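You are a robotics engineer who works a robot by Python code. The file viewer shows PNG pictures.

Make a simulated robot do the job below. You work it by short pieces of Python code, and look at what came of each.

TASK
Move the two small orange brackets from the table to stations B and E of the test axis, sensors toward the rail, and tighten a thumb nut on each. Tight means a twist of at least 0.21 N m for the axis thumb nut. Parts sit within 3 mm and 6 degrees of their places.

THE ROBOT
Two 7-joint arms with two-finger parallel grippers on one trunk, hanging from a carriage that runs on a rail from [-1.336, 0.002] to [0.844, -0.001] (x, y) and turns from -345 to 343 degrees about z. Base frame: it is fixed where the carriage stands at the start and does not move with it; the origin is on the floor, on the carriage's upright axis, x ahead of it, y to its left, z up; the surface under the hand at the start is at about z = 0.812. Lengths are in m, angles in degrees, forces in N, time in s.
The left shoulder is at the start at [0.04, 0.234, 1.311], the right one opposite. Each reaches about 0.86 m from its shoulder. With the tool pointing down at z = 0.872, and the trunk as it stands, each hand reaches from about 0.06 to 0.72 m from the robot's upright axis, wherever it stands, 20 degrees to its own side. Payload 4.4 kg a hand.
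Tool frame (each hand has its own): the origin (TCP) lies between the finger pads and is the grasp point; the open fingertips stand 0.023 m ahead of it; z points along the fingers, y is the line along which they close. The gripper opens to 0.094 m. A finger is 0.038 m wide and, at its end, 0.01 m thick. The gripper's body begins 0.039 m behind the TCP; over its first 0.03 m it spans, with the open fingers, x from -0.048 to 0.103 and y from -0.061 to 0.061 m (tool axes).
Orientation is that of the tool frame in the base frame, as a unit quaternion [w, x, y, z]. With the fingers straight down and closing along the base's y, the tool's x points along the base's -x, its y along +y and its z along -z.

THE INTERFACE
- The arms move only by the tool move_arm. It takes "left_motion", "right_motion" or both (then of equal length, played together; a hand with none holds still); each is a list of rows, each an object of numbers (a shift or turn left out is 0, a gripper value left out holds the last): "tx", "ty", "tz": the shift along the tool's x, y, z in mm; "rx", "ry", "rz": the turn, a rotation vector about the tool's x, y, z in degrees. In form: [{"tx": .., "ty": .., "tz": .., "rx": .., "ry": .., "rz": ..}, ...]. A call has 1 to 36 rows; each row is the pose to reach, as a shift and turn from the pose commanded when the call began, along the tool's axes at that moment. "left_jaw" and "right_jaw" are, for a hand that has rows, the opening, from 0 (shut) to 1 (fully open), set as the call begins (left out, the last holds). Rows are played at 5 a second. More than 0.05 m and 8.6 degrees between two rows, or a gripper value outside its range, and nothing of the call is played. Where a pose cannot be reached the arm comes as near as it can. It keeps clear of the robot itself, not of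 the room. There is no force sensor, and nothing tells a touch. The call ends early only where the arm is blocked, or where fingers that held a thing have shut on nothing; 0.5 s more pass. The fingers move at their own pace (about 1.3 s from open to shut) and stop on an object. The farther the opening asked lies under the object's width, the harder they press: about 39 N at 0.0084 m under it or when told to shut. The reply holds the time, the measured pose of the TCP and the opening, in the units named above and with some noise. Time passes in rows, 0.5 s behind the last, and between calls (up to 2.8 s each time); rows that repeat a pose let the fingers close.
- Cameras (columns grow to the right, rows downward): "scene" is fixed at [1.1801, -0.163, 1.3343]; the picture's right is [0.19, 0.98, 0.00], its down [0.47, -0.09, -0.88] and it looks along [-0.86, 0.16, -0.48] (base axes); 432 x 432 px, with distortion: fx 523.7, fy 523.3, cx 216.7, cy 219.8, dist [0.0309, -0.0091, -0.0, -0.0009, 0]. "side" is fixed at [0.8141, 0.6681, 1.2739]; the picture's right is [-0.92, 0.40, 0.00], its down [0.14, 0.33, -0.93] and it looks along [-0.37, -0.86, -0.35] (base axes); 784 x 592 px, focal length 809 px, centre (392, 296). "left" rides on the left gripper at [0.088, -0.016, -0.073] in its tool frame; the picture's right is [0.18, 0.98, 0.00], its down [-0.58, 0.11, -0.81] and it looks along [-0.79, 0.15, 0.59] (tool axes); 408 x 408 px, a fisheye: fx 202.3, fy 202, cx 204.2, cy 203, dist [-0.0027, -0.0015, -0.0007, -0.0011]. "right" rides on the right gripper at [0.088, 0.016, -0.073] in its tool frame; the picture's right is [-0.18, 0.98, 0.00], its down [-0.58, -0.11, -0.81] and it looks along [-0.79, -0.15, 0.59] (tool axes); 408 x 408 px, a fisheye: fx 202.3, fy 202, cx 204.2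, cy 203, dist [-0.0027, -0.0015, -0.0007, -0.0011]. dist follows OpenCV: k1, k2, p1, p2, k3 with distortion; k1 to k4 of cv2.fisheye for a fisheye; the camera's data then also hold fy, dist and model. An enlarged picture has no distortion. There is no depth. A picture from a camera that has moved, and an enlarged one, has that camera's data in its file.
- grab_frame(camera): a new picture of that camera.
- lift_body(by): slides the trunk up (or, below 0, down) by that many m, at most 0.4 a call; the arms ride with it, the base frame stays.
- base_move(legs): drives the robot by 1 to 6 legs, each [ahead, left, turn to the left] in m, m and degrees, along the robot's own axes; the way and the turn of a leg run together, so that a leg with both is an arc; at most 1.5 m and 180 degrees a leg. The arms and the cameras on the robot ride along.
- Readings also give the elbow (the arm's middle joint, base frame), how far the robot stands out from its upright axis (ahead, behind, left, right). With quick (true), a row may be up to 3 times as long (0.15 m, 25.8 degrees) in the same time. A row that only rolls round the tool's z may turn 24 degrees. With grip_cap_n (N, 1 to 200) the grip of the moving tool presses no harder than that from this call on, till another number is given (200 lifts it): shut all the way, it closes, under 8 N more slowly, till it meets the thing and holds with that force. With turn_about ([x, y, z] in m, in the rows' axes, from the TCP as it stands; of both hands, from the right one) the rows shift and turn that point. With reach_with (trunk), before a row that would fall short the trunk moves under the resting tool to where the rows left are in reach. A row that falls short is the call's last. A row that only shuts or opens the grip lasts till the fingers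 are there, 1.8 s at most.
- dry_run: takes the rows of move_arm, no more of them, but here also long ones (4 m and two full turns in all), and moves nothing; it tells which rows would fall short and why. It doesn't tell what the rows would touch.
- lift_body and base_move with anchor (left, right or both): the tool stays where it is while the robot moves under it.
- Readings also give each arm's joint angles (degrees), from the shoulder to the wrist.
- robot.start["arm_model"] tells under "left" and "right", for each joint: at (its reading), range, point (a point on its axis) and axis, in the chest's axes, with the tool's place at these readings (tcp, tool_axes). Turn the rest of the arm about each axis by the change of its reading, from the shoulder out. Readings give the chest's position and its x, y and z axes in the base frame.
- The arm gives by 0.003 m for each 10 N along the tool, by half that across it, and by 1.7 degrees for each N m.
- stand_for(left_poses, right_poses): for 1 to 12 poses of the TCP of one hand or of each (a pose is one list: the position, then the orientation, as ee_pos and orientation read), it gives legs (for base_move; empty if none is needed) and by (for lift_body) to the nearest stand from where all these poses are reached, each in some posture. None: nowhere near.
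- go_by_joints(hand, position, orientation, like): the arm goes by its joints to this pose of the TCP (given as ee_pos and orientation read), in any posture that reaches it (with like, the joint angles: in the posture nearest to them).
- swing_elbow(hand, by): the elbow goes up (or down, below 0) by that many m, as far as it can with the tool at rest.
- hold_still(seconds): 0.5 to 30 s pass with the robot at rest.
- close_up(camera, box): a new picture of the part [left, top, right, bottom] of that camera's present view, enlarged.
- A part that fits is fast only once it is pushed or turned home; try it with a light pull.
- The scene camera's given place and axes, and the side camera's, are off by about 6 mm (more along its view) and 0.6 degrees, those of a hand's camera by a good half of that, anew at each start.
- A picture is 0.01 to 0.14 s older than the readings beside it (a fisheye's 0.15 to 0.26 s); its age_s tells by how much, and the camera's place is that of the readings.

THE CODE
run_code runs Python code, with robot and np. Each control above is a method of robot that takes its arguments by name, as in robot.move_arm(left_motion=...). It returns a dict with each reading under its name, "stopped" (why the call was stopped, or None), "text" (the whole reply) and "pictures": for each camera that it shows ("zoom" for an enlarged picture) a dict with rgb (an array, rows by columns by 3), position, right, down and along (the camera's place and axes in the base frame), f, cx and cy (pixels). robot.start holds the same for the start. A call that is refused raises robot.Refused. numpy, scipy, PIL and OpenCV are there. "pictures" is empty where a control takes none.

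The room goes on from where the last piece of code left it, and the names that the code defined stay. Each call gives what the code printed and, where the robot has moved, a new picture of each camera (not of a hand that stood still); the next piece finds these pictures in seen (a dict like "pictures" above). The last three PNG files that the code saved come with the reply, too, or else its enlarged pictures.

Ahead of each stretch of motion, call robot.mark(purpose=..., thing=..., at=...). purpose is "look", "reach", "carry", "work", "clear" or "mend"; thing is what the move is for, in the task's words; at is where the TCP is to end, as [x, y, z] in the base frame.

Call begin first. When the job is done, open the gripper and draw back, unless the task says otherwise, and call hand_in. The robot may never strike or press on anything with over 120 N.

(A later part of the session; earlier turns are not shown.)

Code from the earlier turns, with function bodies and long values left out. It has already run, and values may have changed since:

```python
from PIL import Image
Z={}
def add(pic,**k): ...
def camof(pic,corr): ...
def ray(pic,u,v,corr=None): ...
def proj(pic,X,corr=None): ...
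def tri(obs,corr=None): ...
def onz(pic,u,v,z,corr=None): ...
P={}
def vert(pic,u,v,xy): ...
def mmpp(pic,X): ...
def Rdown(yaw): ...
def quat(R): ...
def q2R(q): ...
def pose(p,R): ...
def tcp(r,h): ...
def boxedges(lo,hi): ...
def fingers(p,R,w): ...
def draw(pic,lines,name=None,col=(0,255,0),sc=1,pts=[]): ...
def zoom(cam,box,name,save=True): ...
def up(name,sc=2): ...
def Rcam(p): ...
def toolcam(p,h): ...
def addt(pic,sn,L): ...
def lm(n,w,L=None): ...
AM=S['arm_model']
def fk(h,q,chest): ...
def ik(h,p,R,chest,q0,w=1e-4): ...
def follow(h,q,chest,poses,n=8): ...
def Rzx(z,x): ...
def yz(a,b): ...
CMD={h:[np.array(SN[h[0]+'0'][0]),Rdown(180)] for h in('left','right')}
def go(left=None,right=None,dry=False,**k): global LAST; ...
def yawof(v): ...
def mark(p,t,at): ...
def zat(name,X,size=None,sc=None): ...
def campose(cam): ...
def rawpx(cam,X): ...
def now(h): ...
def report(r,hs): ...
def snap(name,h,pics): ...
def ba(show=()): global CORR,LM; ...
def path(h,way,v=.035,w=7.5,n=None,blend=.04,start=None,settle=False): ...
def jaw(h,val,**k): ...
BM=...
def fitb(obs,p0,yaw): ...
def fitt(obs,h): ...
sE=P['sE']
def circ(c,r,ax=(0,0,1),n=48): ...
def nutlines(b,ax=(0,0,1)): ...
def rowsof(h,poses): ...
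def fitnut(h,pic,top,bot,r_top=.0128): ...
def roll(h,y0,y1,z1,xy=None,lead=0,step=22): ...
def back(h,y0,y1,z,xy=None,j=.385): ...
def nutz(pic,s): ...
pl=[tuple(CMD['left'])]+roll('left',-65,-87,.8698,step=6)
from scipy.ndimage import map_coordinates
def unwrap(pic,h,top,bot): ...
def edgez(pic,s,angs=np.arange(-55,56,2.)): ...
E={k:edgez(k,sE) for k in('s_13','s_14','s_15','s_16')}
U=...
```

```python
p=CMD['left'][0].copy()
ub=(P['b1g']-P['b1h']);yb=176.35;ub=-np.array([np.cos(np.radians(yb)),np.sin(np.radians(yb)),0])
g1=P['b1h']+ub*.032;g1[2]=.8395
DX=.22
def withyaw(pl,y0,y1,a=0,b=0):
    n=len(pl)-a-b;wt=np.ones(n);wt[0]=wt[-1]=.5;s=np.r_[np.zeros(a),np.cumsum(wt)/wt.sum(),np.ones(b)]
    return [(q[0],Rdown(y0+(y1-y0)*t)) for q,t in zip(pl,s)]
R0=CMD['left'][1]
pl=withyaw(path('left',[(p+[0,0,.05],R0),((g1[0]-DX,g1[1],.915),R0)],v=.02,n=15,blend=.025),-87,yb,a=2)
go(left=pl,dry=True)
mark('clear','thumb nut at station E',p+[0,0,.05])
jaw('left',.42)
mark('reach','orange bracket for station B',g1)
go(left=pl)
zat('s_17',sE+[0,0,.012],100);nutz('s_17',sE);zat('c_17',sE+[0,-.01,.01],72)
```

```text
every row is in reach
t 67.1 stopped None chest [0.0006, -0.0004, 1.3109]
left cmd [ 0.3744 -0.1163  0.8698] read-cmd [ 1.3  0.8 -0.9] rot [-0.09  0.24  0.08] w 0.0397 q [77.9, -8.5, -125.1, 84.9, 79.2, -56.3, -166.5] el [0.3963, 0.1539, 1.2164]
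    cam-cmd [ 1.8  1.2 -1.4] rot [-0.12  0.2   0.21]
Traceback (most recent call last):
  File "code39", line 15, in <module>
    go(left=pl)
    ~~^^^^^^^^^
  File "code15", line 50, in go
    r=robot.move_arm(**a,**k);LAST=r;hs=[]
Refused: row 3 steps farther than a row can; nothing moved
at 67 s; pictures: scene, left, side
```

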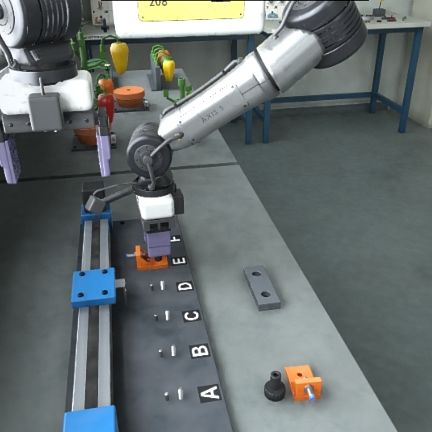

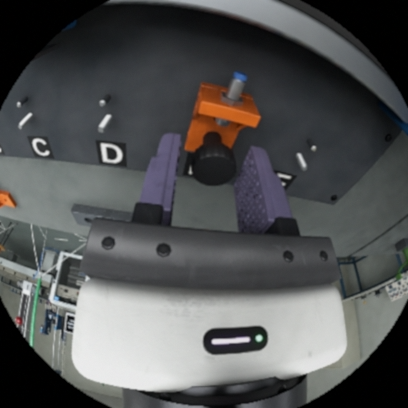

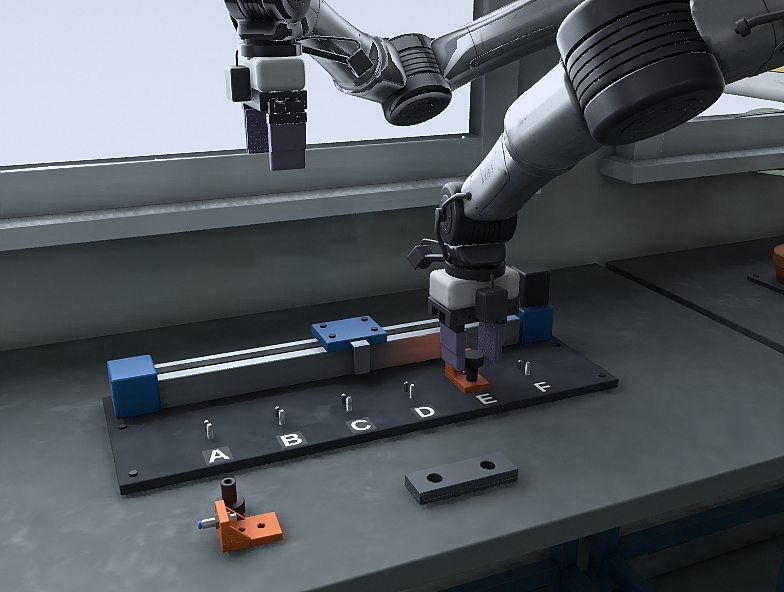

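```python
pl=withyaw(path('left',[(p+[0,0,.055],R0),((g1[0]-DX,g1[1],.915),R0)],v=.02,n=17,blend=.02),-87,yb,a=2)
r=go(left=pl,quick=True)
assert not r['stopped']
print(r['robot x, y, heading'],r['stands out'],r['chest axes'])
zat('s_17',sE+[0,0,.012],100);zat('c_17',sE+[0,-.01,.01],72)
r0=r
r=robot.base_move(legs=[[DX,0,0]]);LAST=r;print(r['text'])
for h in CMD:CMD[h][0]=CMD[h][0]+[DX,0,0]
report(r,['left','right'])
```

```text
t 71.0 stopped None chest [0.0006, -0.0003, 1.3106]
left cmd [0.4931 0.0465 0.915 ] read-cmd [1.8 0.9 0.7] rot [0.   0.11 0.1 ] w 0.0397 q [72.8, 19.7, -104.4, 89.0, 73.3, -70.2, 70.9] el [0.3851, 0.3345, 1.1982]
    cam-cmd [2.1 1.3 0.8] rot [ 0.07 -0.    0.2 ]
[0.0006, 0.0022, 0.2] [0.631, 0.094, 0.406, 0.494] [[1.0, 0.0, 0.0], [0.0, 1.0, 0.0], [0.0, 0.0, 1.0]]
time: 72.5
left_ee_pos: [0.7157, 0.0454, 0.9162]
left_orientation: [0.0, 0.035, 0.999, 0.0]
left_gripper_width: 0.0397
left_joint angles: [72.9, 19.6, -104.5, 89.0, 73.4, -70.2, 70.6]
left_elbow: [0.604, 0.3277, 1.1943]
right_ee_pos: [0.7953, -0.2366, 1.1083]
right_orientation: [0.001, 0.0, 1.0, -0.001]
right_gripper_width: 0.0941
right_joint angles: [56.2, 31.1, -42.6, 90.8, 58.7, -115.2, 40.4]
right_elbow: [0.5496, -0.4104, 1.1459]
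trunk travel left (down, up): [-0.448, 0.322]
robot x, y, heading: [0.2178, -0.0021, 0.0]
stands out: [0.633, 0.094, 0.406, 0.494]
chest position: [0.2197, 0.0004, 1.3112]
chest axes: [[1.0, -0.0024, 0.0021], [0.0024, 1.0, 0.0001], [-0.0021, -0.0001, 1.0]]
t 72.5 stopped None chest [0.2197, 0.0004, 1.3112]
left cmd [0.7131 0.0465 0.915 ] read-cmd [ 2.6 -1.1  1.2] rot [ 0.    0.   -0.36] w 0.0397 q [72.9, 19.6, -104.5, 89.0, 73.4, -70.2, 70.6] el [0.604, 0.3277, 1.1943]
    cam-cmd [ 3.1 -1.1  0.5] rot [-0.05  0.06 -0.23]
right cmd [ 0.7963 -0.2344  1.1061] read-cmd [-1.  -2.2  2.2] rot [-0.11 -0.11  0.  ] w 0.0941 q [56.2, 31.1, -42.6, 90.8, 58.7, -115.2, 40.4] el [0.5496, -0.4104, 1.1459]
    cam-cmd [-0.3 -1.4  2.2] rot [ 0.02 -0.06 -0.23]
at 72 s; pictures: scene, right, left, side, s_17.png, c_17.png
```

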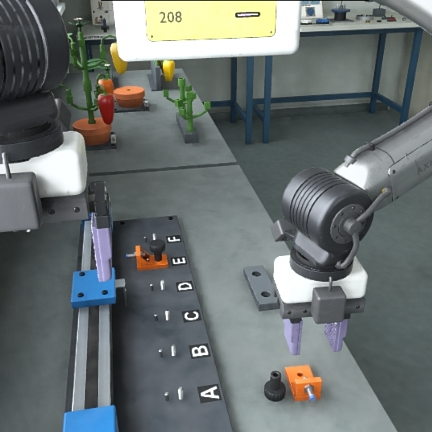

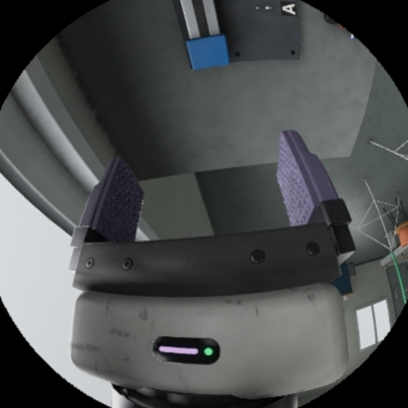

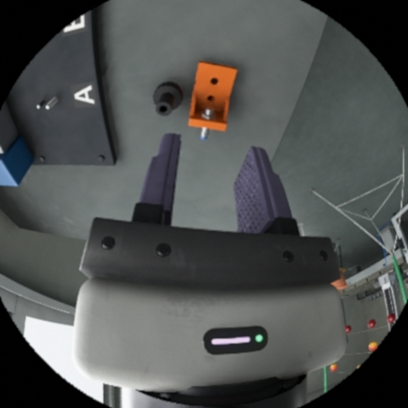

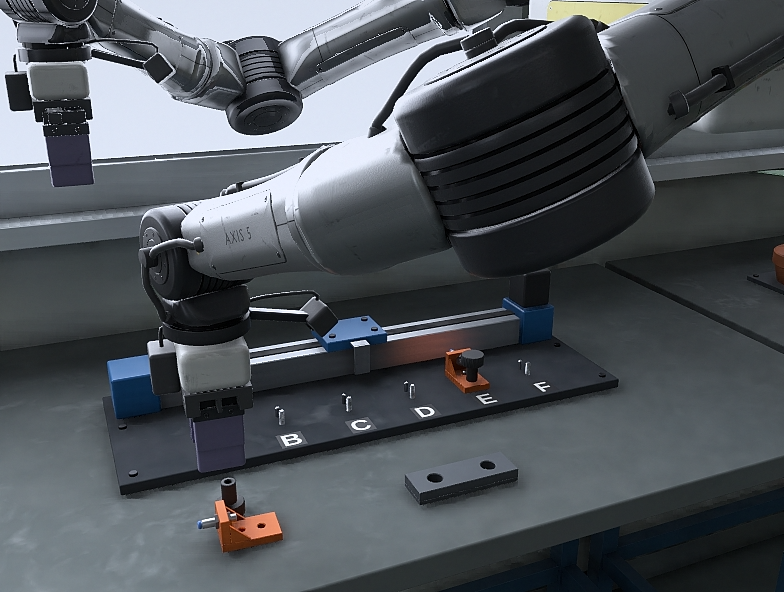

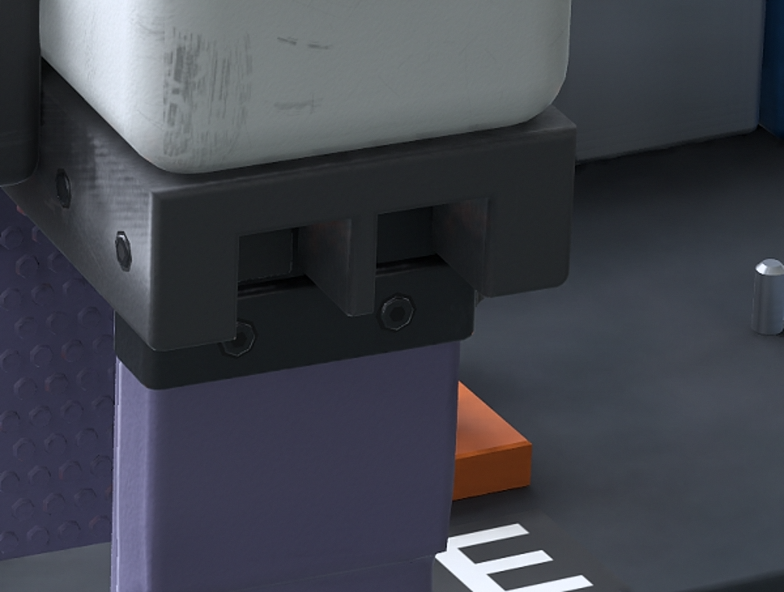

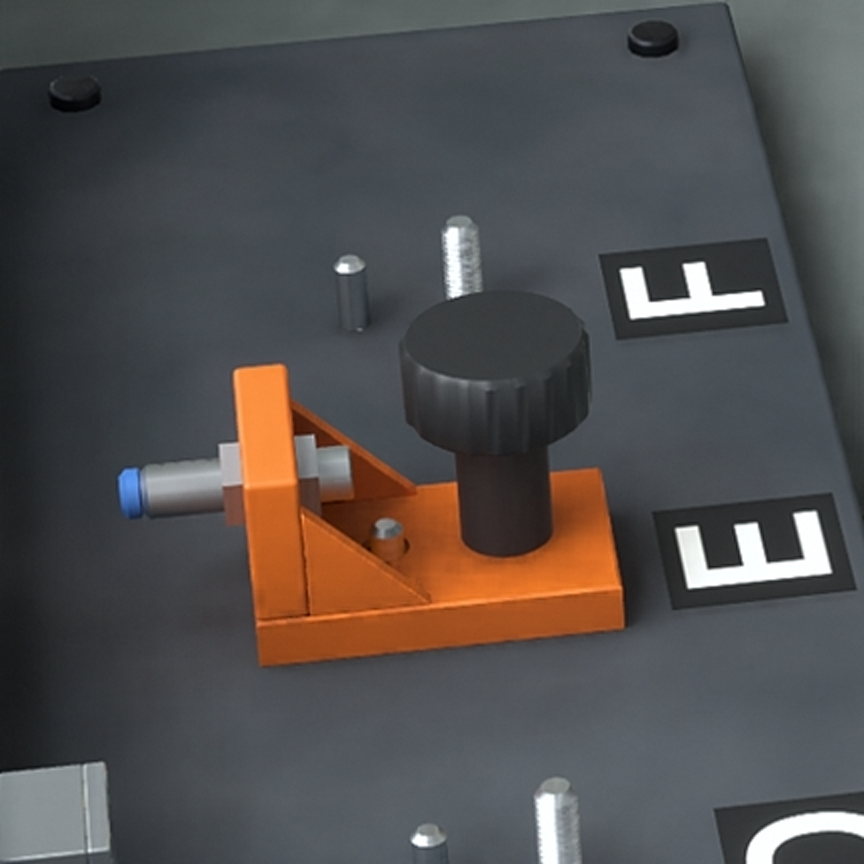

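```python
CMD['left']=[CMD['left'][0]+[.002,-.0012,.0005],Rdown(yb-.2)]
CMD['right']=[CMD['right'][0]+[-.0006,-.0018,.002],Rdown(179.85)]
hv=np.array([g1[0],g1[1],.863])
go(left=path('left',[(hv,Rdown(yb))],v=.025,settle=True))
zat('s_18',hv+[0,0,-.005],200);zat('c_18',hv+[0,-.008,-.005],115);zat('l_18',hv+[-.01,-.012,-.035],130)
```

```text
t 73.8 stopped None chest [0.2193, 0.0005, 1.3113]
left cmd [0.7131 0.0465 0.863 ] read-cmd [-3.3  0.1 -0.1] rot [ 0.    0.11 -0.36] w 0.0397 q [67.8, 17.7, -105.5, 83.0, 70.2, -66.5, 68.7] el [0.5928, 0.3212, 1.1643]
    cam-cmd [-1.6 -0.3 -0.5] rot [ 0.1   0.21 -0.17]
at 74 s; pictures: scene, left, side, s_18.png, c_18.png, l_18.png
```

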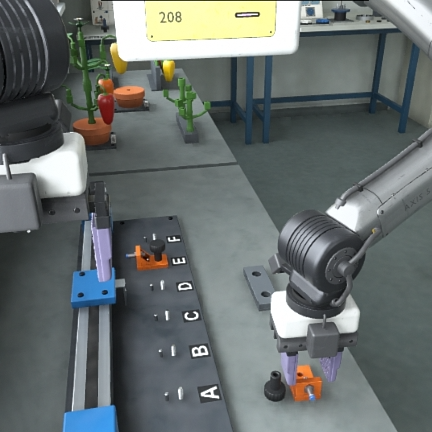

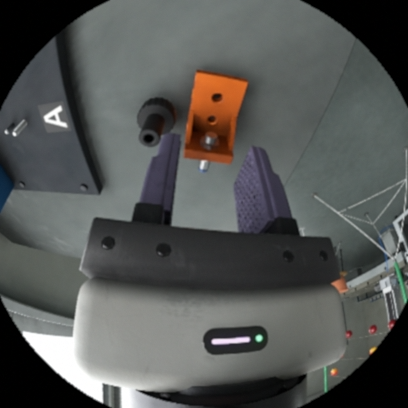

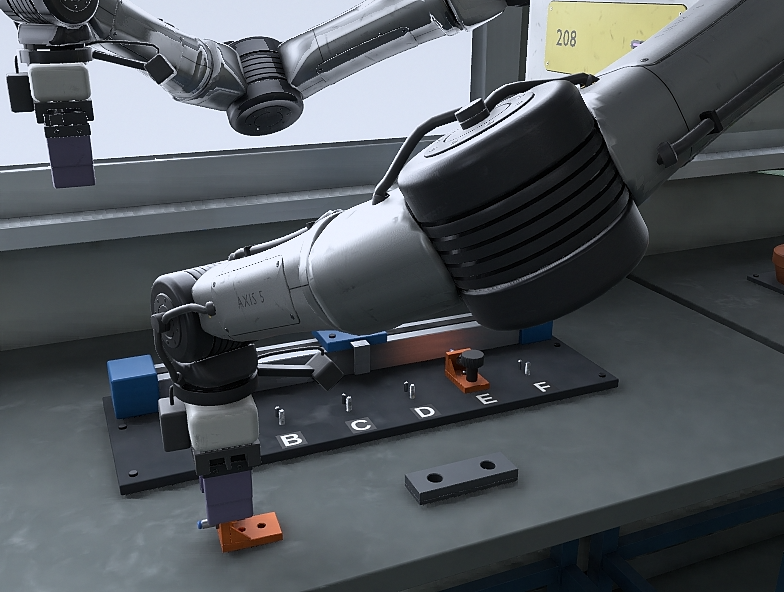

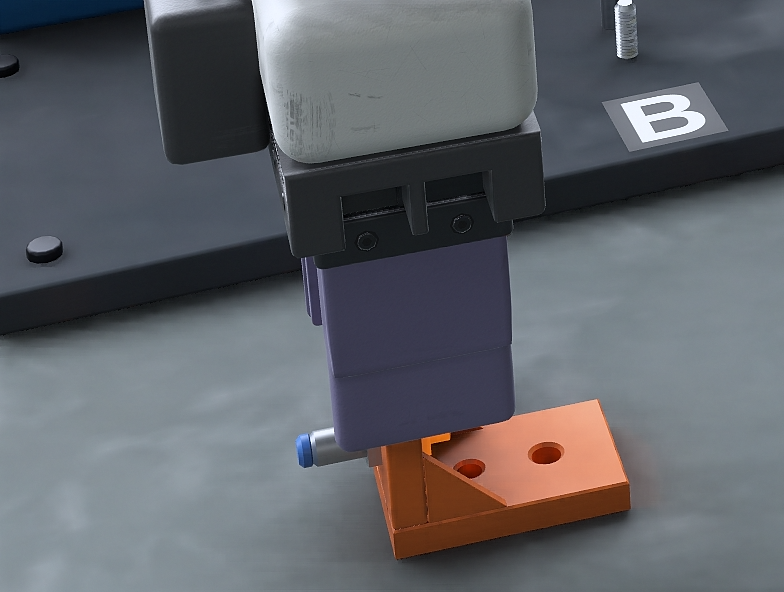

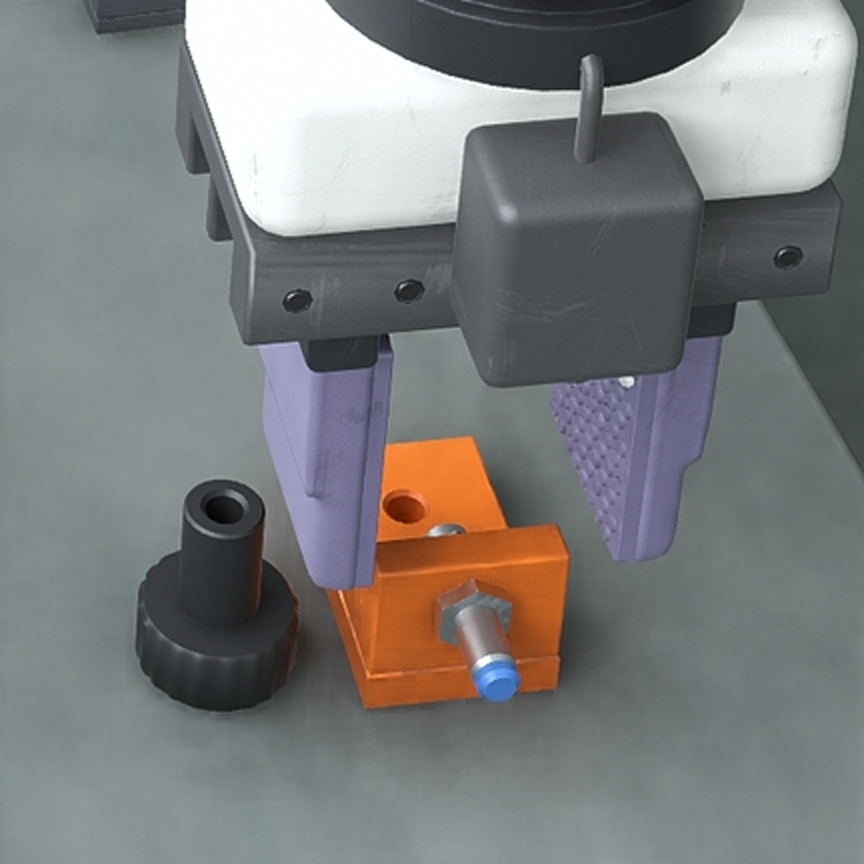

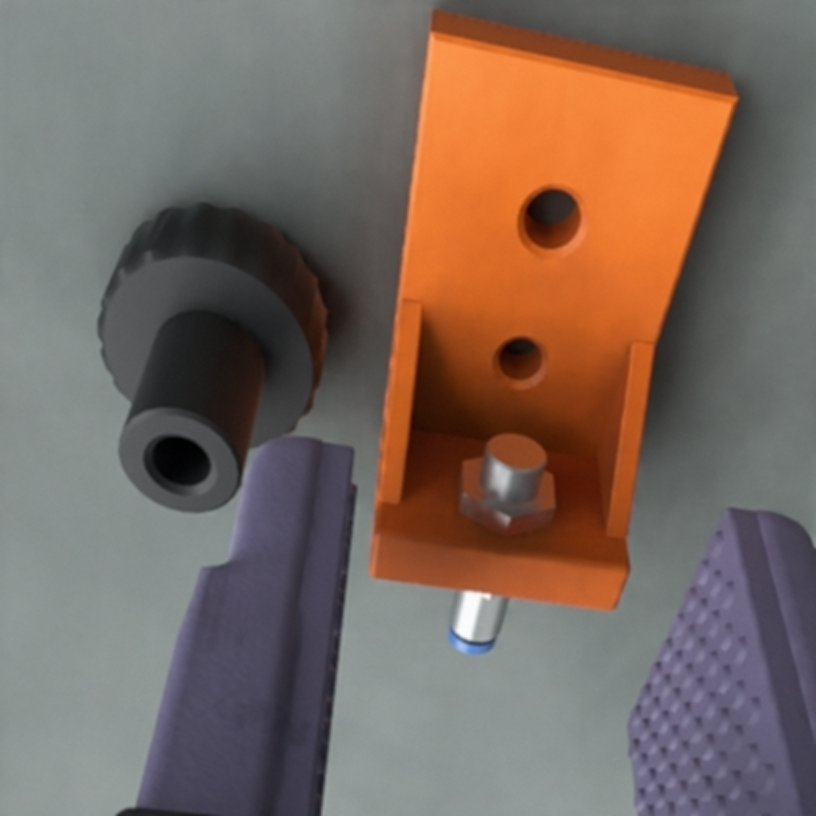

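```python
T=[('s_18',('f',-1,1),(367,241)),('s_18',('f',1,1),(461.5,224)),('c_18',('b',-1,-2),(297.5,300.5)),('c_18',('b',-1,-1),(409.5,290.5)),('c_18',('b',-1,2),(789,257))]
t=fitt(T,'left');R=now('left')[1]
for n in('n1','b1h','b1g'):print(n,(P[n]-t)@R*1000)
pt,Rt=toolcam(Z['l_18'],'left')
for n,uv,z in(('n1',(179.5,459),.835),('b1h',(551,222),.808),('b1g',(520,363),.808)):print(n,(onz('l_18',*uv,z+pt[2]-t[2])-pt)@Rt*1000)
print('step',(vert('s_18',420,362,(t+R@[0,.0199+.013,0]))-t)@R*1000)
```

```text
res [-0.4  0.   0.7 -0.5  0.3  0.4  0.1  0.3 -0.1 -0.1 -0.3 -0.2 -0.4]
tool [0.7109 0.0467 0.8619] minus cmd [-2.2378  0.2843 -1.1135]
n1 [  7.2233 -40.1043  26.7914]
b1h [29.5474 -0.3092 53.9978]
b1g [11.5029 -0.2437 53.8988]
n1 [  9.4415 -39.8973  26.863 ]
b1h [30.5126 -0.9078 53.9991]
b1g [12.6732 -0.6009 53.9332]
step [-0.97   32.7989 -0.3459]
at 74 s; pictures: none, as the robot has not moved
```

```python
g=CMD['left'][0]+[0,-.0002,0];g[2]=.8400
go(left=path('left',[(g,Rdown(yb+.2))],n=5))
r=jaw('left',0)
assert .029<r['left_gripper_width']<.037
sB=P['sB'];hB=np.array([sB[0],sB[1]-.0293,.8745])
mark('carry','orange bracket to station B',(hB[0],hB[1],.851))
pl=path('left',[(g+[0,0,.065],Rdown(yb+.2)),(hB+[0,0,.025],Rdown(90.1)),(hB,Rdown(90.1))],v=.027,blend=.018,settle=True)
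go(left=pl,dry=True)
go(left=pl)
zat('s_19',sB+[0,0,.01],100);zat('c_19',sB+[0,-.012,.01],90)
```

```text
t 75.0 stopped None chest [0.2193, 0.0006, 1.3113]
left cmd [0.7131 0.0463 0.84  ] read-cmd [-1.7  0.5 -0.4] rot [0.   0.11 0.13] w 0.0397 q [65.5, 16.6, -105.8, 79.6, 69.1, -64.7, 67.7] el [0.5912, 0.3136, 1.1513]
    cam-cmd [-1.1  0.1 -0.9] rot [-0.04  0.1   0.12]
t 75.8 stopped None chest [0.2193, 0.0006, 1.3113]
left cmd [0.7131 0.0463 0.84  ] read-cmd [-1.7  0.5 -0.4] rot [0.   0.11 0.13] w 0.0330 q [65.5, 16.6, -105.8, 79.6, 69.1, -64.7, 67.7] el [0.5912, 0.3136, 1.1513]
    cam-cmd [-1.1  0.  -0.9] rot [-0.04  0.1   0.11]
every row is in reach
t 79.8 stopped None chest [0.2192, 0.0005, 1.3113]
left cmd [ 0.6145 -0.1453  0.8745] read-cmd [-3.   0.6  0.5] rot [ 0.08 -0.08 -0.1 ] w 0.0330 q [69.7, -8.1, -113.2, 77.5, 73.2, -67.0, 3.2] el [0.5956, 0.1497, 1.171]
    cam-cmd [-2.5  0.6 -1.2] rot [ 0.14  0.02 -0.11]
at 80 s; pictures: scene, left, side, s_19.png, c_19.png
```

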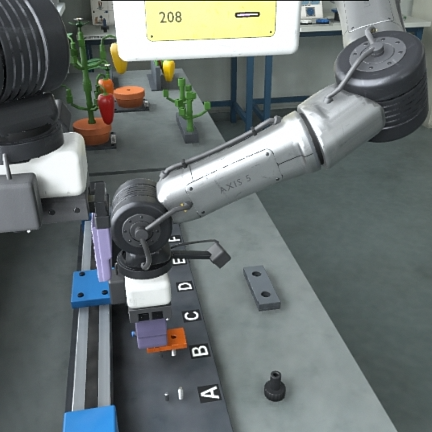

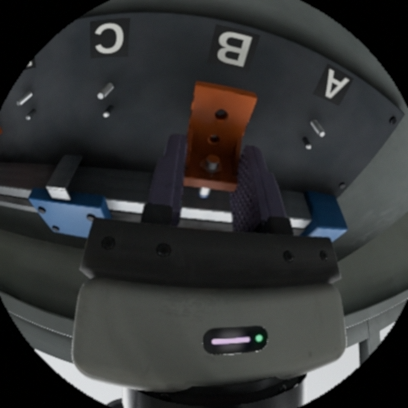

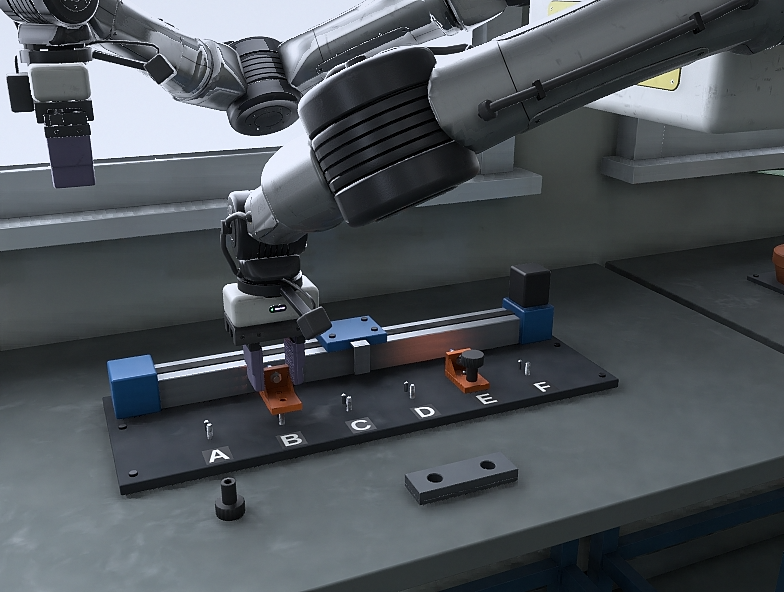

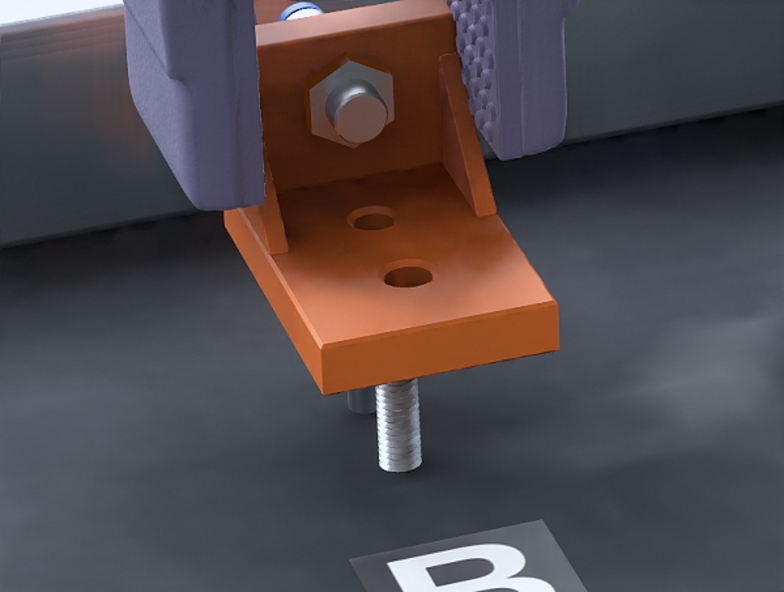

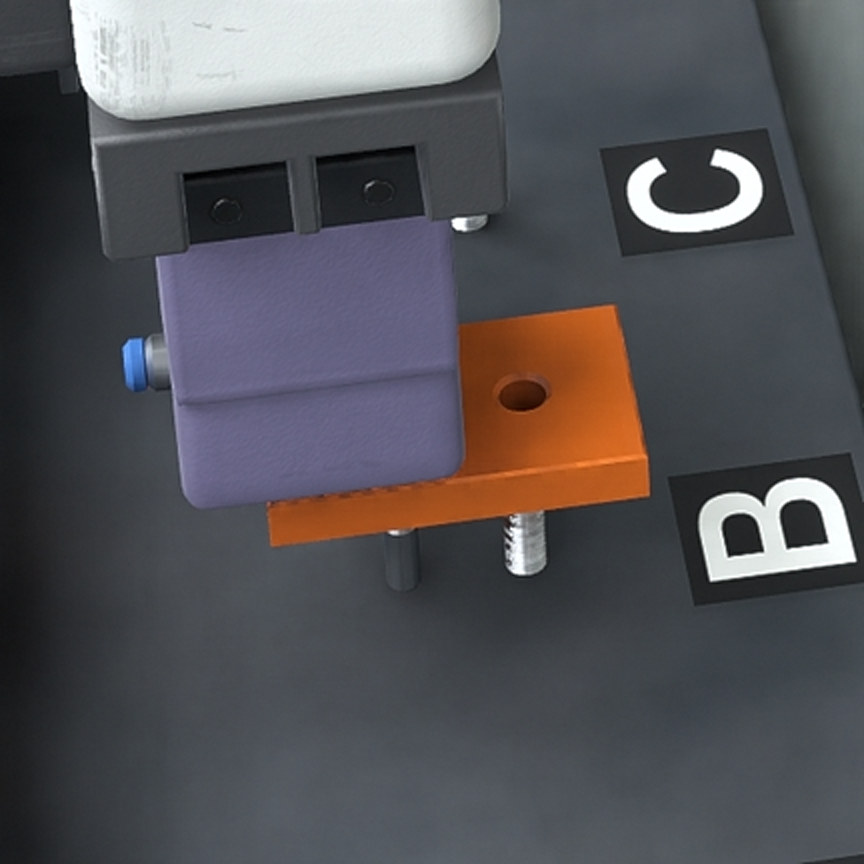

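```python
BM['FLb']=(-.038,-.017,.0004)
x=fitb([('s_19','h',(408.5,273)),('s_19','g',(371,218)),('s_19','L',(321,348)),('s_19','R',(558,303)),('s_19','Lb',(323,394)),('s_19','Rb',(558,349)),('c_19','h',(521,392)),('c_19','L',(648,453)),('c_19','R',(615,305)),('c_19','Lb',(649,495)),('c_19','FLb',(271,546))],[.615,-.115,.835],90)
d=(sB[:2]+P['pB'][:2])/2-(x[:2]+.009*np.array([np.sin(x[5]),-np.cos(x[5])]));print(d,sB,P['pB'])
assert np.abs(d).max()<.004 and np.abs(np.degrees(x[3:])).max()<1.5
p=CMD['left'][0]+[d[0],d[1],-(x[2]-.8297)]
yB=90.1-np.degrees(x[5])
go(left=path('left',[(p,Rdown(yB))],n=3,settle=True))
zat('s_20',sB+[0,0,.01],100);zat('c_20',sB+[0,-.012,.01],90)
```

```text
res [-1.2 -0.4  0.7 -0.3  0.2 -0.2 -0.7  0.7  0.2 -0.1  0.6  0.2  0.2 -0.8 -0.4  1.4 -0.4 -0.6  0.1 -0.6  0.5  0.5 -0.  -0.6  0.4]
bracket [ 0.6126 -0.115   0.8351] [-0.0564 -0.6765  0.456 ]
[ 0.0019 -0.001 ] [ 0.6145 -0.116   0.8293] [ 0.6145 -0.1341  0.8243]
t 80.5 stopped None chest [0.2193, 0.0006, 1.3113]
left cmd [ 0.6165 -0.1462  0.8691] read-cmd [-2.4  1.4  0.8] rot [ 0.16 -0.16 -0.13] w 0.0330 q [69.2, -8.3, -113.4, 76.2, 73.2, -66.7, 1.9] el [0.5933, 0.1503, 1.1704]
    cam-cmd [-3.   1.1 -0.6] rot [ 0.07  0.   -0.11]
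at 81 s; pictures: scene, left, side, s_20.png, c_20.png
```

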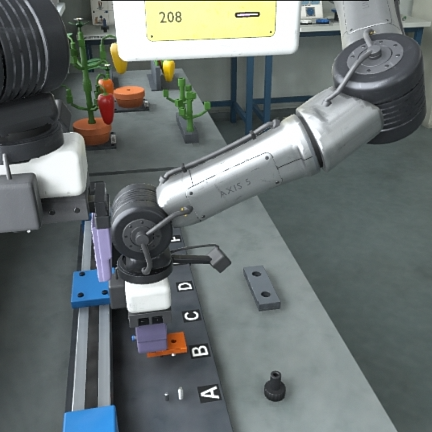

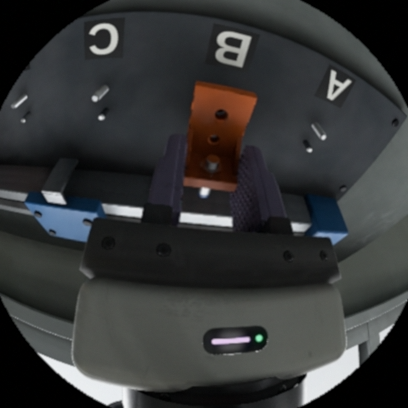

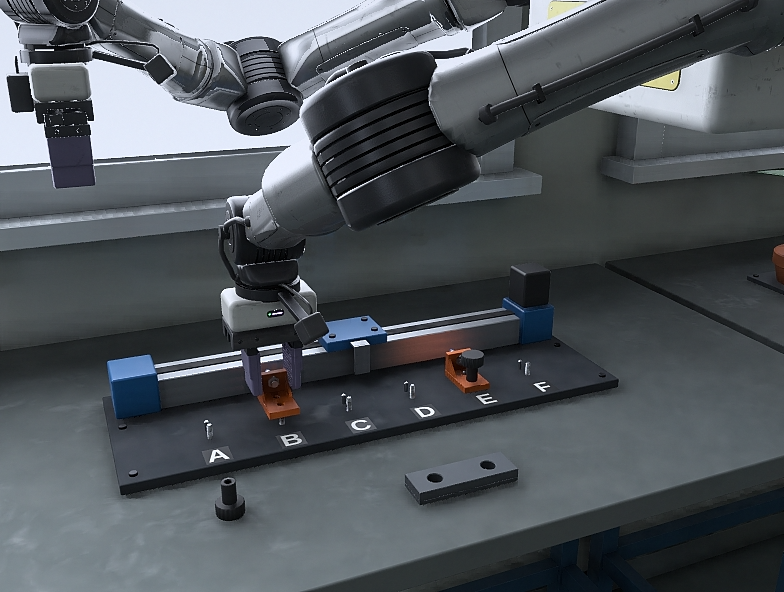

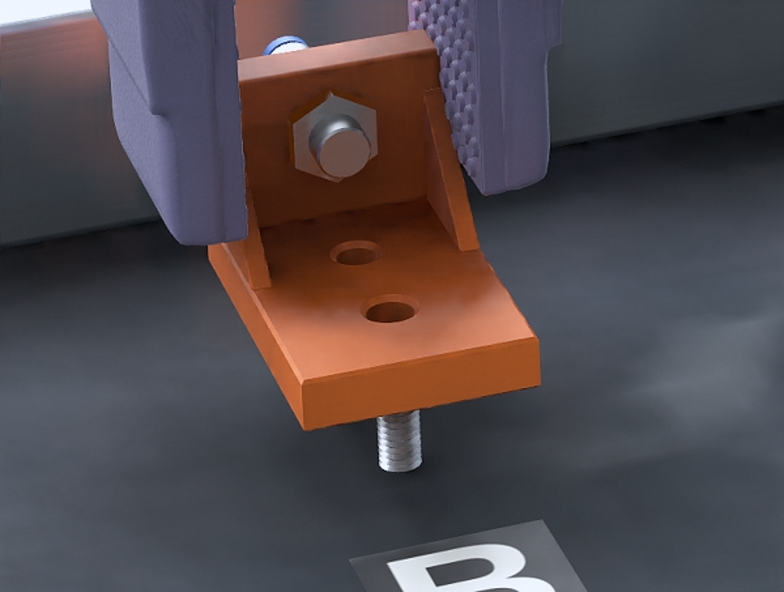

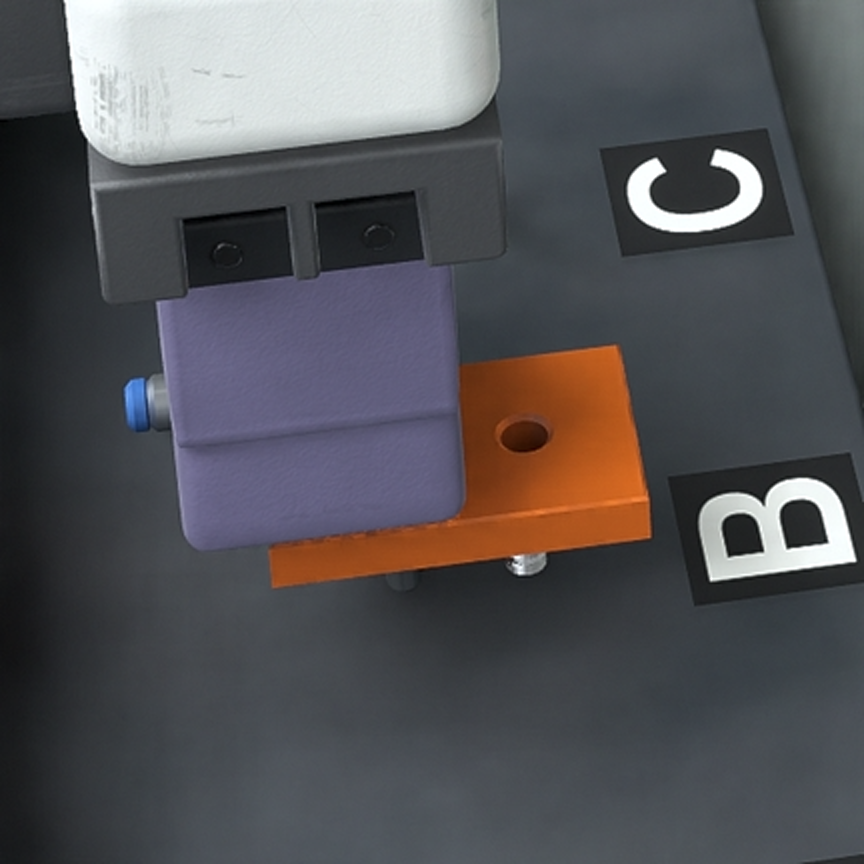

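```python
x=fitb([('s_20','h',(391,308.5)),('s_20','g',(355,253)),('s_20','L',(302,384)),('s_20','R',(540,338)),('s_20','Lb',(304,430)),('s_20','Rb',(540,385)),('c_20','h',(523.5,433.5)),('c_20','L',(649,496)),('c_20','R',(618,346)),('c_20','Lb',(651,537)),('c_20','FLb',(273,587))],[.615,-.115,.83],90)
d=(sB[:2]+P['pB'][:2])/2-(x[:2]+.009*np.array([np.sin(x[5]),-np.cos(x[5])]));print(d)
assert np.abs(d).max()<.0015
p=CMD['left'][0]+[d[0]*.8,d[1]*.8,0]
zseat=p[2]-(x[2]-.8123);print(zseat)
go(left=path('left',[(p-[0,0,.002],Rdown(yB)),((p[0],p[1],zseat-.0012),Rdown(yB))],v=.004,blend=.001))
zat('s_21',sB+[0,0,.01],100);zat('c_21',sB+[0,-.012,.01],90)
```

```text
res [-1.3 -0.2  0.4  0.   0.2  0.1 -1.2  1.6  0.5  0.   0.4  0.  -0.1 -1.4 -0.2  0.8 -0.4 -1.6 -0.3 -0.9 -0.   0.4  0.1 -0.4  0. ]
bracket [ 0.6153 -0.1153  0.8299] [ 0.0982 -0.4736  0.0129]
[-0.0007 -0.0007]
0.851507640941782
t 82.1 stopped None chest [0.2198, -0.0002, 1.3111]
left cmd [ 0.6159 -0.1468  0.8503] read-cmd [-1.9  0.3  1. ] rot [ 0.08 -0.24 -0.21] w 0.0330 q [67.7, -9.2, -115.0, 73.7, 72.7, -64.9, 1.3] el [0.589, 0.1432, 1.159]
    cam-cmd [-3.4  0.3  1.5] rot [ 0.15 -0.2  -0.13]
at 82 s; pictures: scene, left, side, s_21.png, c_21.png
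```

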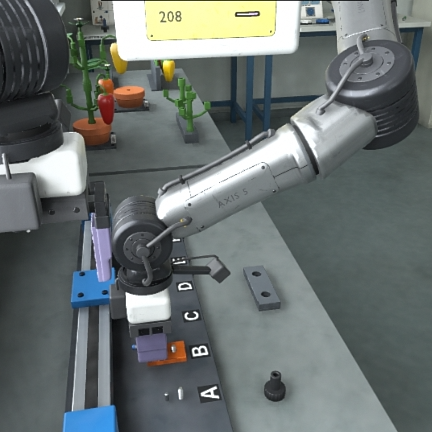

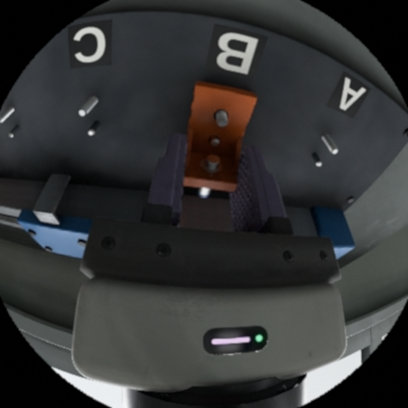

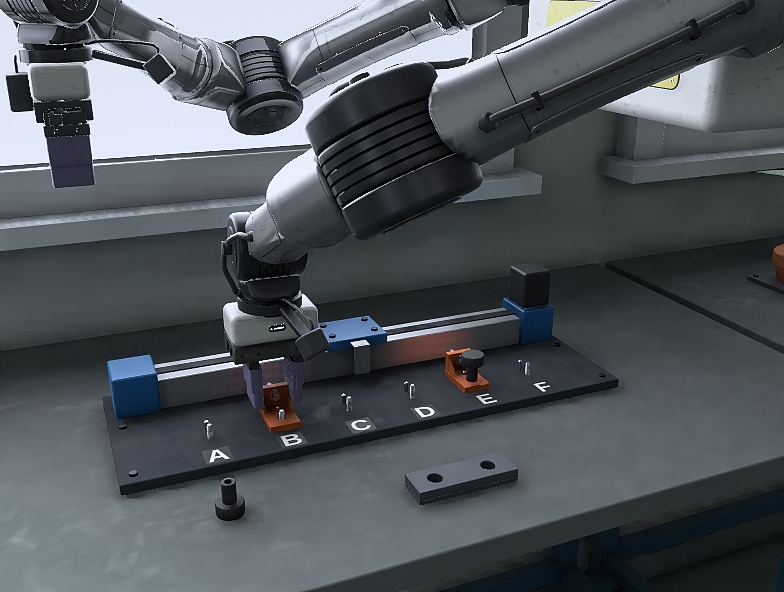

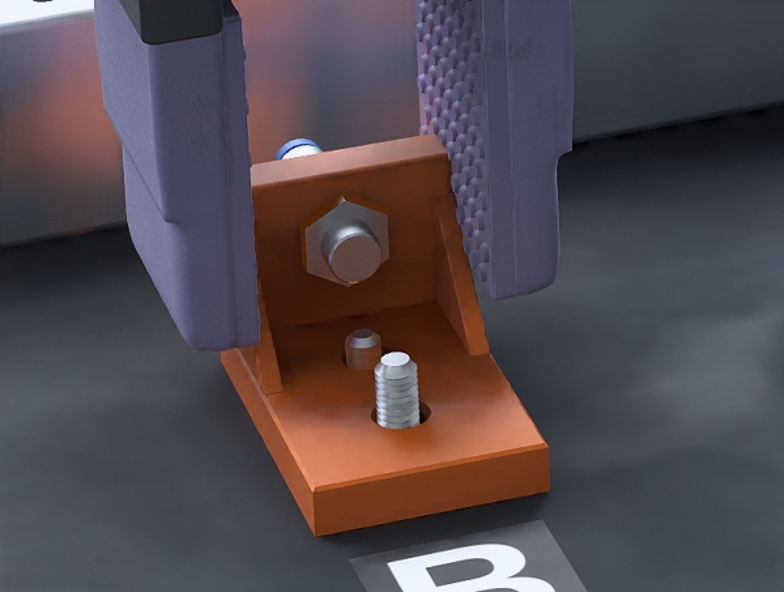

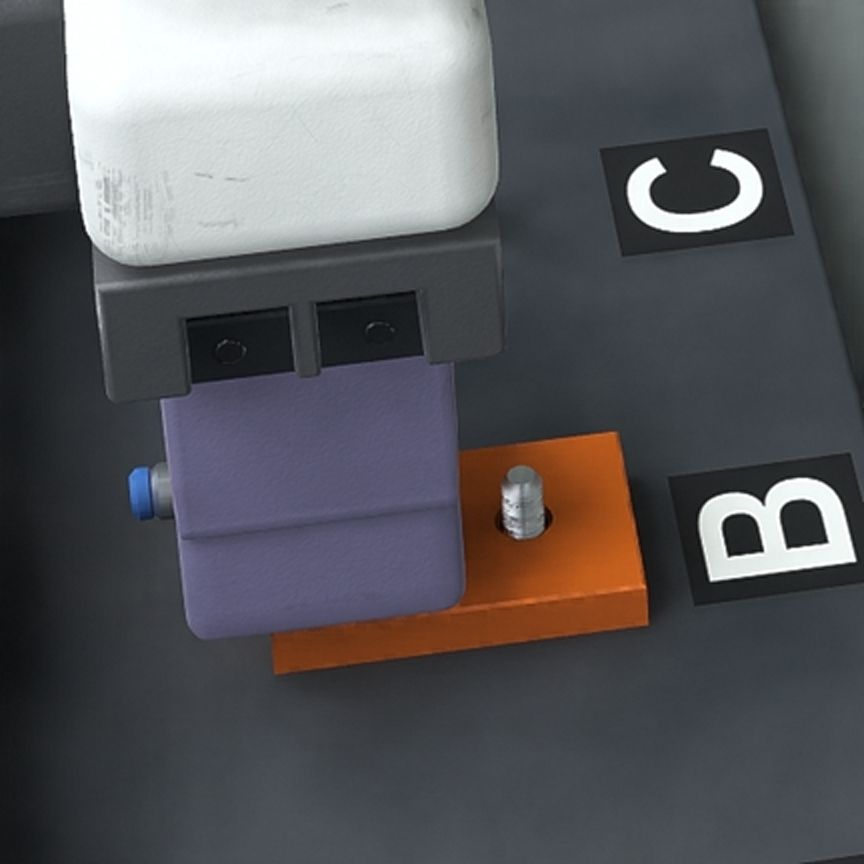

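```python
x=fitb([('s_21','L',(313,489)),('s_21','R',(549,444)),('s_21','Lb',(316,536)),('s_21','Rb',(550,490)),('c_21','L',(646,584)),('c_21','R',(616,432)),('c_21','Lb',(648,625)),('c_21','FLb',(275,673))],[.615,-.115,.813],90)
zoom('right',[20,90,140,230],'r_sill');up('r_sill')
n1=P['n1'];HO=np.array([.69,.03,1.04])
RHr=Rzx((0,1,0),(0,0,-1));RHl=Rzx((0,-1,0),(-1,0,0))
ch=np.array([.2195,0,1.311]);qR=np.array(LAST['right_joint angles']);qL=np.array(LAST['left_joint angles'])
follow('right',qR,ch,[('mid',(.74,-.1,1.0),Rdown(225)),('n1',(n1[0],n1[1],.842),Rdown(270)),('up',(n1[0],n1[1],.89),Rdown(270)),('ho',HO,RHr),('away',(.78,-.22,1.15),Rzx((.5,.5,-.7),(-.3,-1,0)))])
follow('left',qL,ch,[('ho',HO+[0,.22,0],RHl),('ho',HO+[0,.053,0],RHl),('B',(.615,-.115,.88),Rdown(240))])
def elbowcircle(h,p,R):
    pts=np.array(AM[h]['point']);a=np.linalg.norm(pts[3]-pts[1]);b=np.linalg.norm(pts[5]-pts[3]);s=pts[1]+ch;w=np.array(p)-R[:,2]*.162
    d=np.linalg.norm(w-s);t=(a*a-b*b+d*d)/2/d;C=circ(s+(w-s)*t/d,np.sqrt(a*a-t*t),w-s);print('d %.3f'%d,'outmost',C[C[:,1].argmin()],'lowest',C[C[:,2].argmin()])
for p_,R_ in(((.796,-.235,1.106),Rdown(180)),((.74,-.1,1.0),Rdown(225)),((n1[0],n1[1],.842),Rdown(270)),(HO,RHr),(HO-[0,.06,0],RHr)):elbowcircle('right',p_,R_)
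```

```text
res [ 0.6  1.  -0.6  1.  -0.3 -0.8 -0.2 -0.3 -0.   0.8 -0.  -1.3 -0.2 -1.4 -0.3  0.3 -0.1 -0.5 -0.2]
bracket [ 0.6143 -0.1161  0.8125] [-0.0762 -0.5282 -0.1992]
right mid [  51.   23.  -58.   95.   54. -104.   12.] err 0.000 elbow [ 0.545 -0.355  1.099]
right n1 [ 47.  10. -76.  76.  48. -84. -27.] err 0.000 elbow [ 0.536 -0.27   1.059]
right up [ 49.  12. -75.  83.  50. -90. -24.] err 0.000 elbow [ 0.547 -0.28   1.073]
right ho [ 22.  15. -35.  95. 104. -55. -71.] err 0.000 elbow [ 0.423 -0.312  0.982]
right away [ 44.  46. -34. 112.  66. -71. -38.] err 0.000 elbow [ 0.467 -0.49   1.13 ]
left ho [ 39.  58. -62.  90. 164. -62. -19.] err 0.000 elbow [0.409 0.539 1.149]
left ho [ 43.  44. -69.  98. 156. -41. -14.] err 0.000 elbow [0.466 0.473 1.107]
left B [  90.  -17. -139.   83.   97.  -41.  157.] err 0.664 elbow [0.611 0.104 1.284]
d 0.538 outmost [ 0.5585 -0.4595  1.2769] lowest [ 0.5416 -0.2246  1.0628]
d 0.521 outmost [ 0.5876 -0.3857  1.2074] lowest [ 0.4683 -0.1866  1.0021]
d 0.589 outmost [ 0.566  -0.2756  1.0974] lowest [ 0.4133 -0.1463  0.9795]
d 0.519 outmost [ 0.5494 -0.4075  1.146 ] lowest [ 0.3792 -0.1912  0.9574]
d 0.510 outmost [ 0.527  -0.4496  1.1581] lowest [ 0.3762 -0.2234  0.9539]
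at 82 s; pictures: r_sill.png
```

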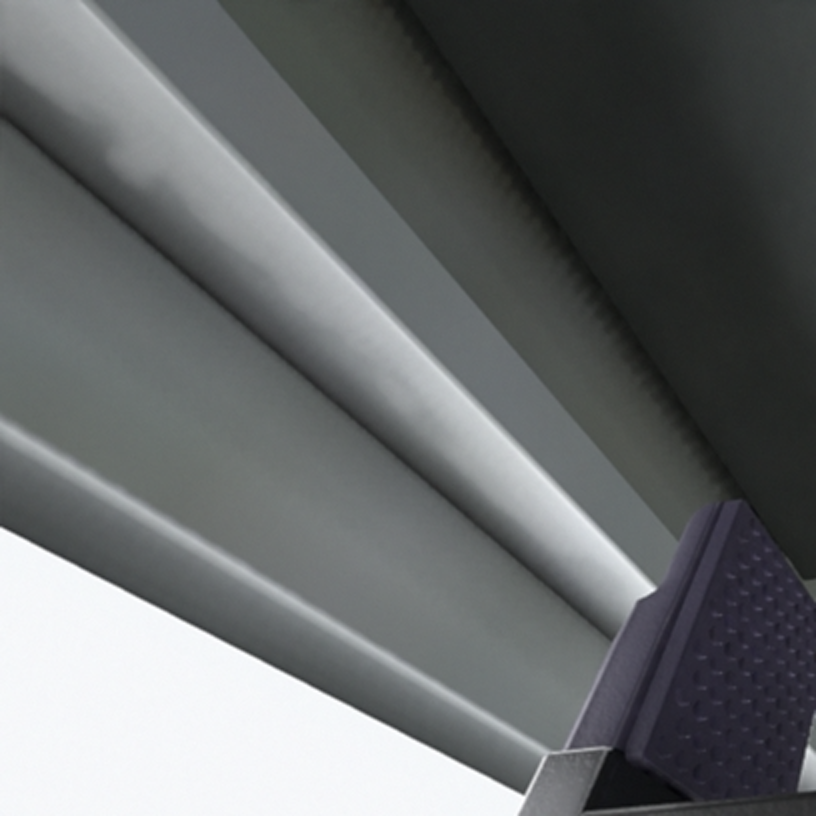

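```python
print('sill bottom',yz(('s_0',0,250),('r_sill',450,275)),'sill top',yz(('s_0',0,225),('r_sill',400,332)),'frame',yz(('s_0',0,173),('r_sill',400,664)))
def hoposes(HO,tilt):
    a=np.array([0,np.cos(np.radians(tilt)),np.sin(np.radians(tilt))])
    return a,Rzx(a,(0,0,-1)),Rzx(-a,(-1,0,0))
pL,RL=CMD['left'];pR,RR=CMD['right']
for tilt in(0,15,25):
    HO=np.array([.70,.04,1.04]);a,RHr,RHl=hoposes(HO,tilt)
    Ls=[(pL+[0,0,.06],RL),(HO+a*.14,RHl),(HO+a*.14,RHl),(HO+a*.14,RHl),(HO+a*.14,RHl),(HO+a*.055,RHl),(HO+a*.11,RHl),((.66,.05,.97),Rdown(200)),((.615,-.116,.90),Rdown(240))]
    Rs=[(pR,RR),(pR,RR),((n1[0],n1[1],.89),Rdown(270)),((n1[0],n1[1],.842),Rdown(270)),(HO,RHr),(HO,RHr),(HO,RHr),((.80,-.22,1.10),Rdown(180)),((.80,-.22,1.10),Rdown(180))]
    print(tilt);go(left=Ls,right=Rs,dry=True)
    follow('left',qL,ch,[('w',*Ls[1]),('ho',*Ls[5])])
    follow('right',qR,ch,[('n1',*Rs[3]),('ho',*Rs[5])])
```

```text
sill bottom [-0.4108  0.9631] sill top [-0.4091  0.9952] frame [-0.4583  1.0495]
0
every row is in reach
left w [ 38.  51. -61.  93. 158. -54. -14.] err 0.000 elbow [0.431 0.509 1.12 ]
left ho [ 41.  44. -65.  96. 153. -44. -11.] err 0.000 elbow [0.461 0.472 1.1  ]
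right n1 [ 46.  10. -76.  76.  47. -84. -27.] err 0.000 elbow [ 0.536 -0.27   1.059]
right ho [ 24.  13. -36.  93. 105. -55. -72.] err 0.000 elbow [ 0.434 -0.304  0.985]
15
every row is in reach
left w [ 51.  56. -69. 102. 144. -46.   4.] err 0.000 elbow [0.446 0.53  1.174]
left ho [ 53.  47. -74. 102. 138. -37.   8.] err 0.000 elbow [0.484 0.489 1.15 ]
right n1 [ 46.  10. -76.  76.  47. -84. -27.] err 0.000 elbow [ 0.536 -0.27   1.059]
right ho [ 19.   7. -29.  87. 117. -60. -86.] err 0.000 elbow [ 0.41  -0.264  0.968]
25
every row is in reach
left w [ 61.  57. -75. 107. 132. -45.  19.] err 0.000 elbow [0.462 0.534 1.208]
left ho [ 61.  48. -81. 105. 124. -36.  24.] err 0.000 elbow [0.502 0.492 1.183]
right n1 [ 46.  10. -76.  76.  47. -84. -27.] err 0.000 elbow [ 0.536 -0.27   1.059]
right ho [ 18.   2. -25.  82. 124. -65. -94.] err 0.000 elbow [ 0.4   -0.236  0.962]
at 82 s; pictures: scene, side
```

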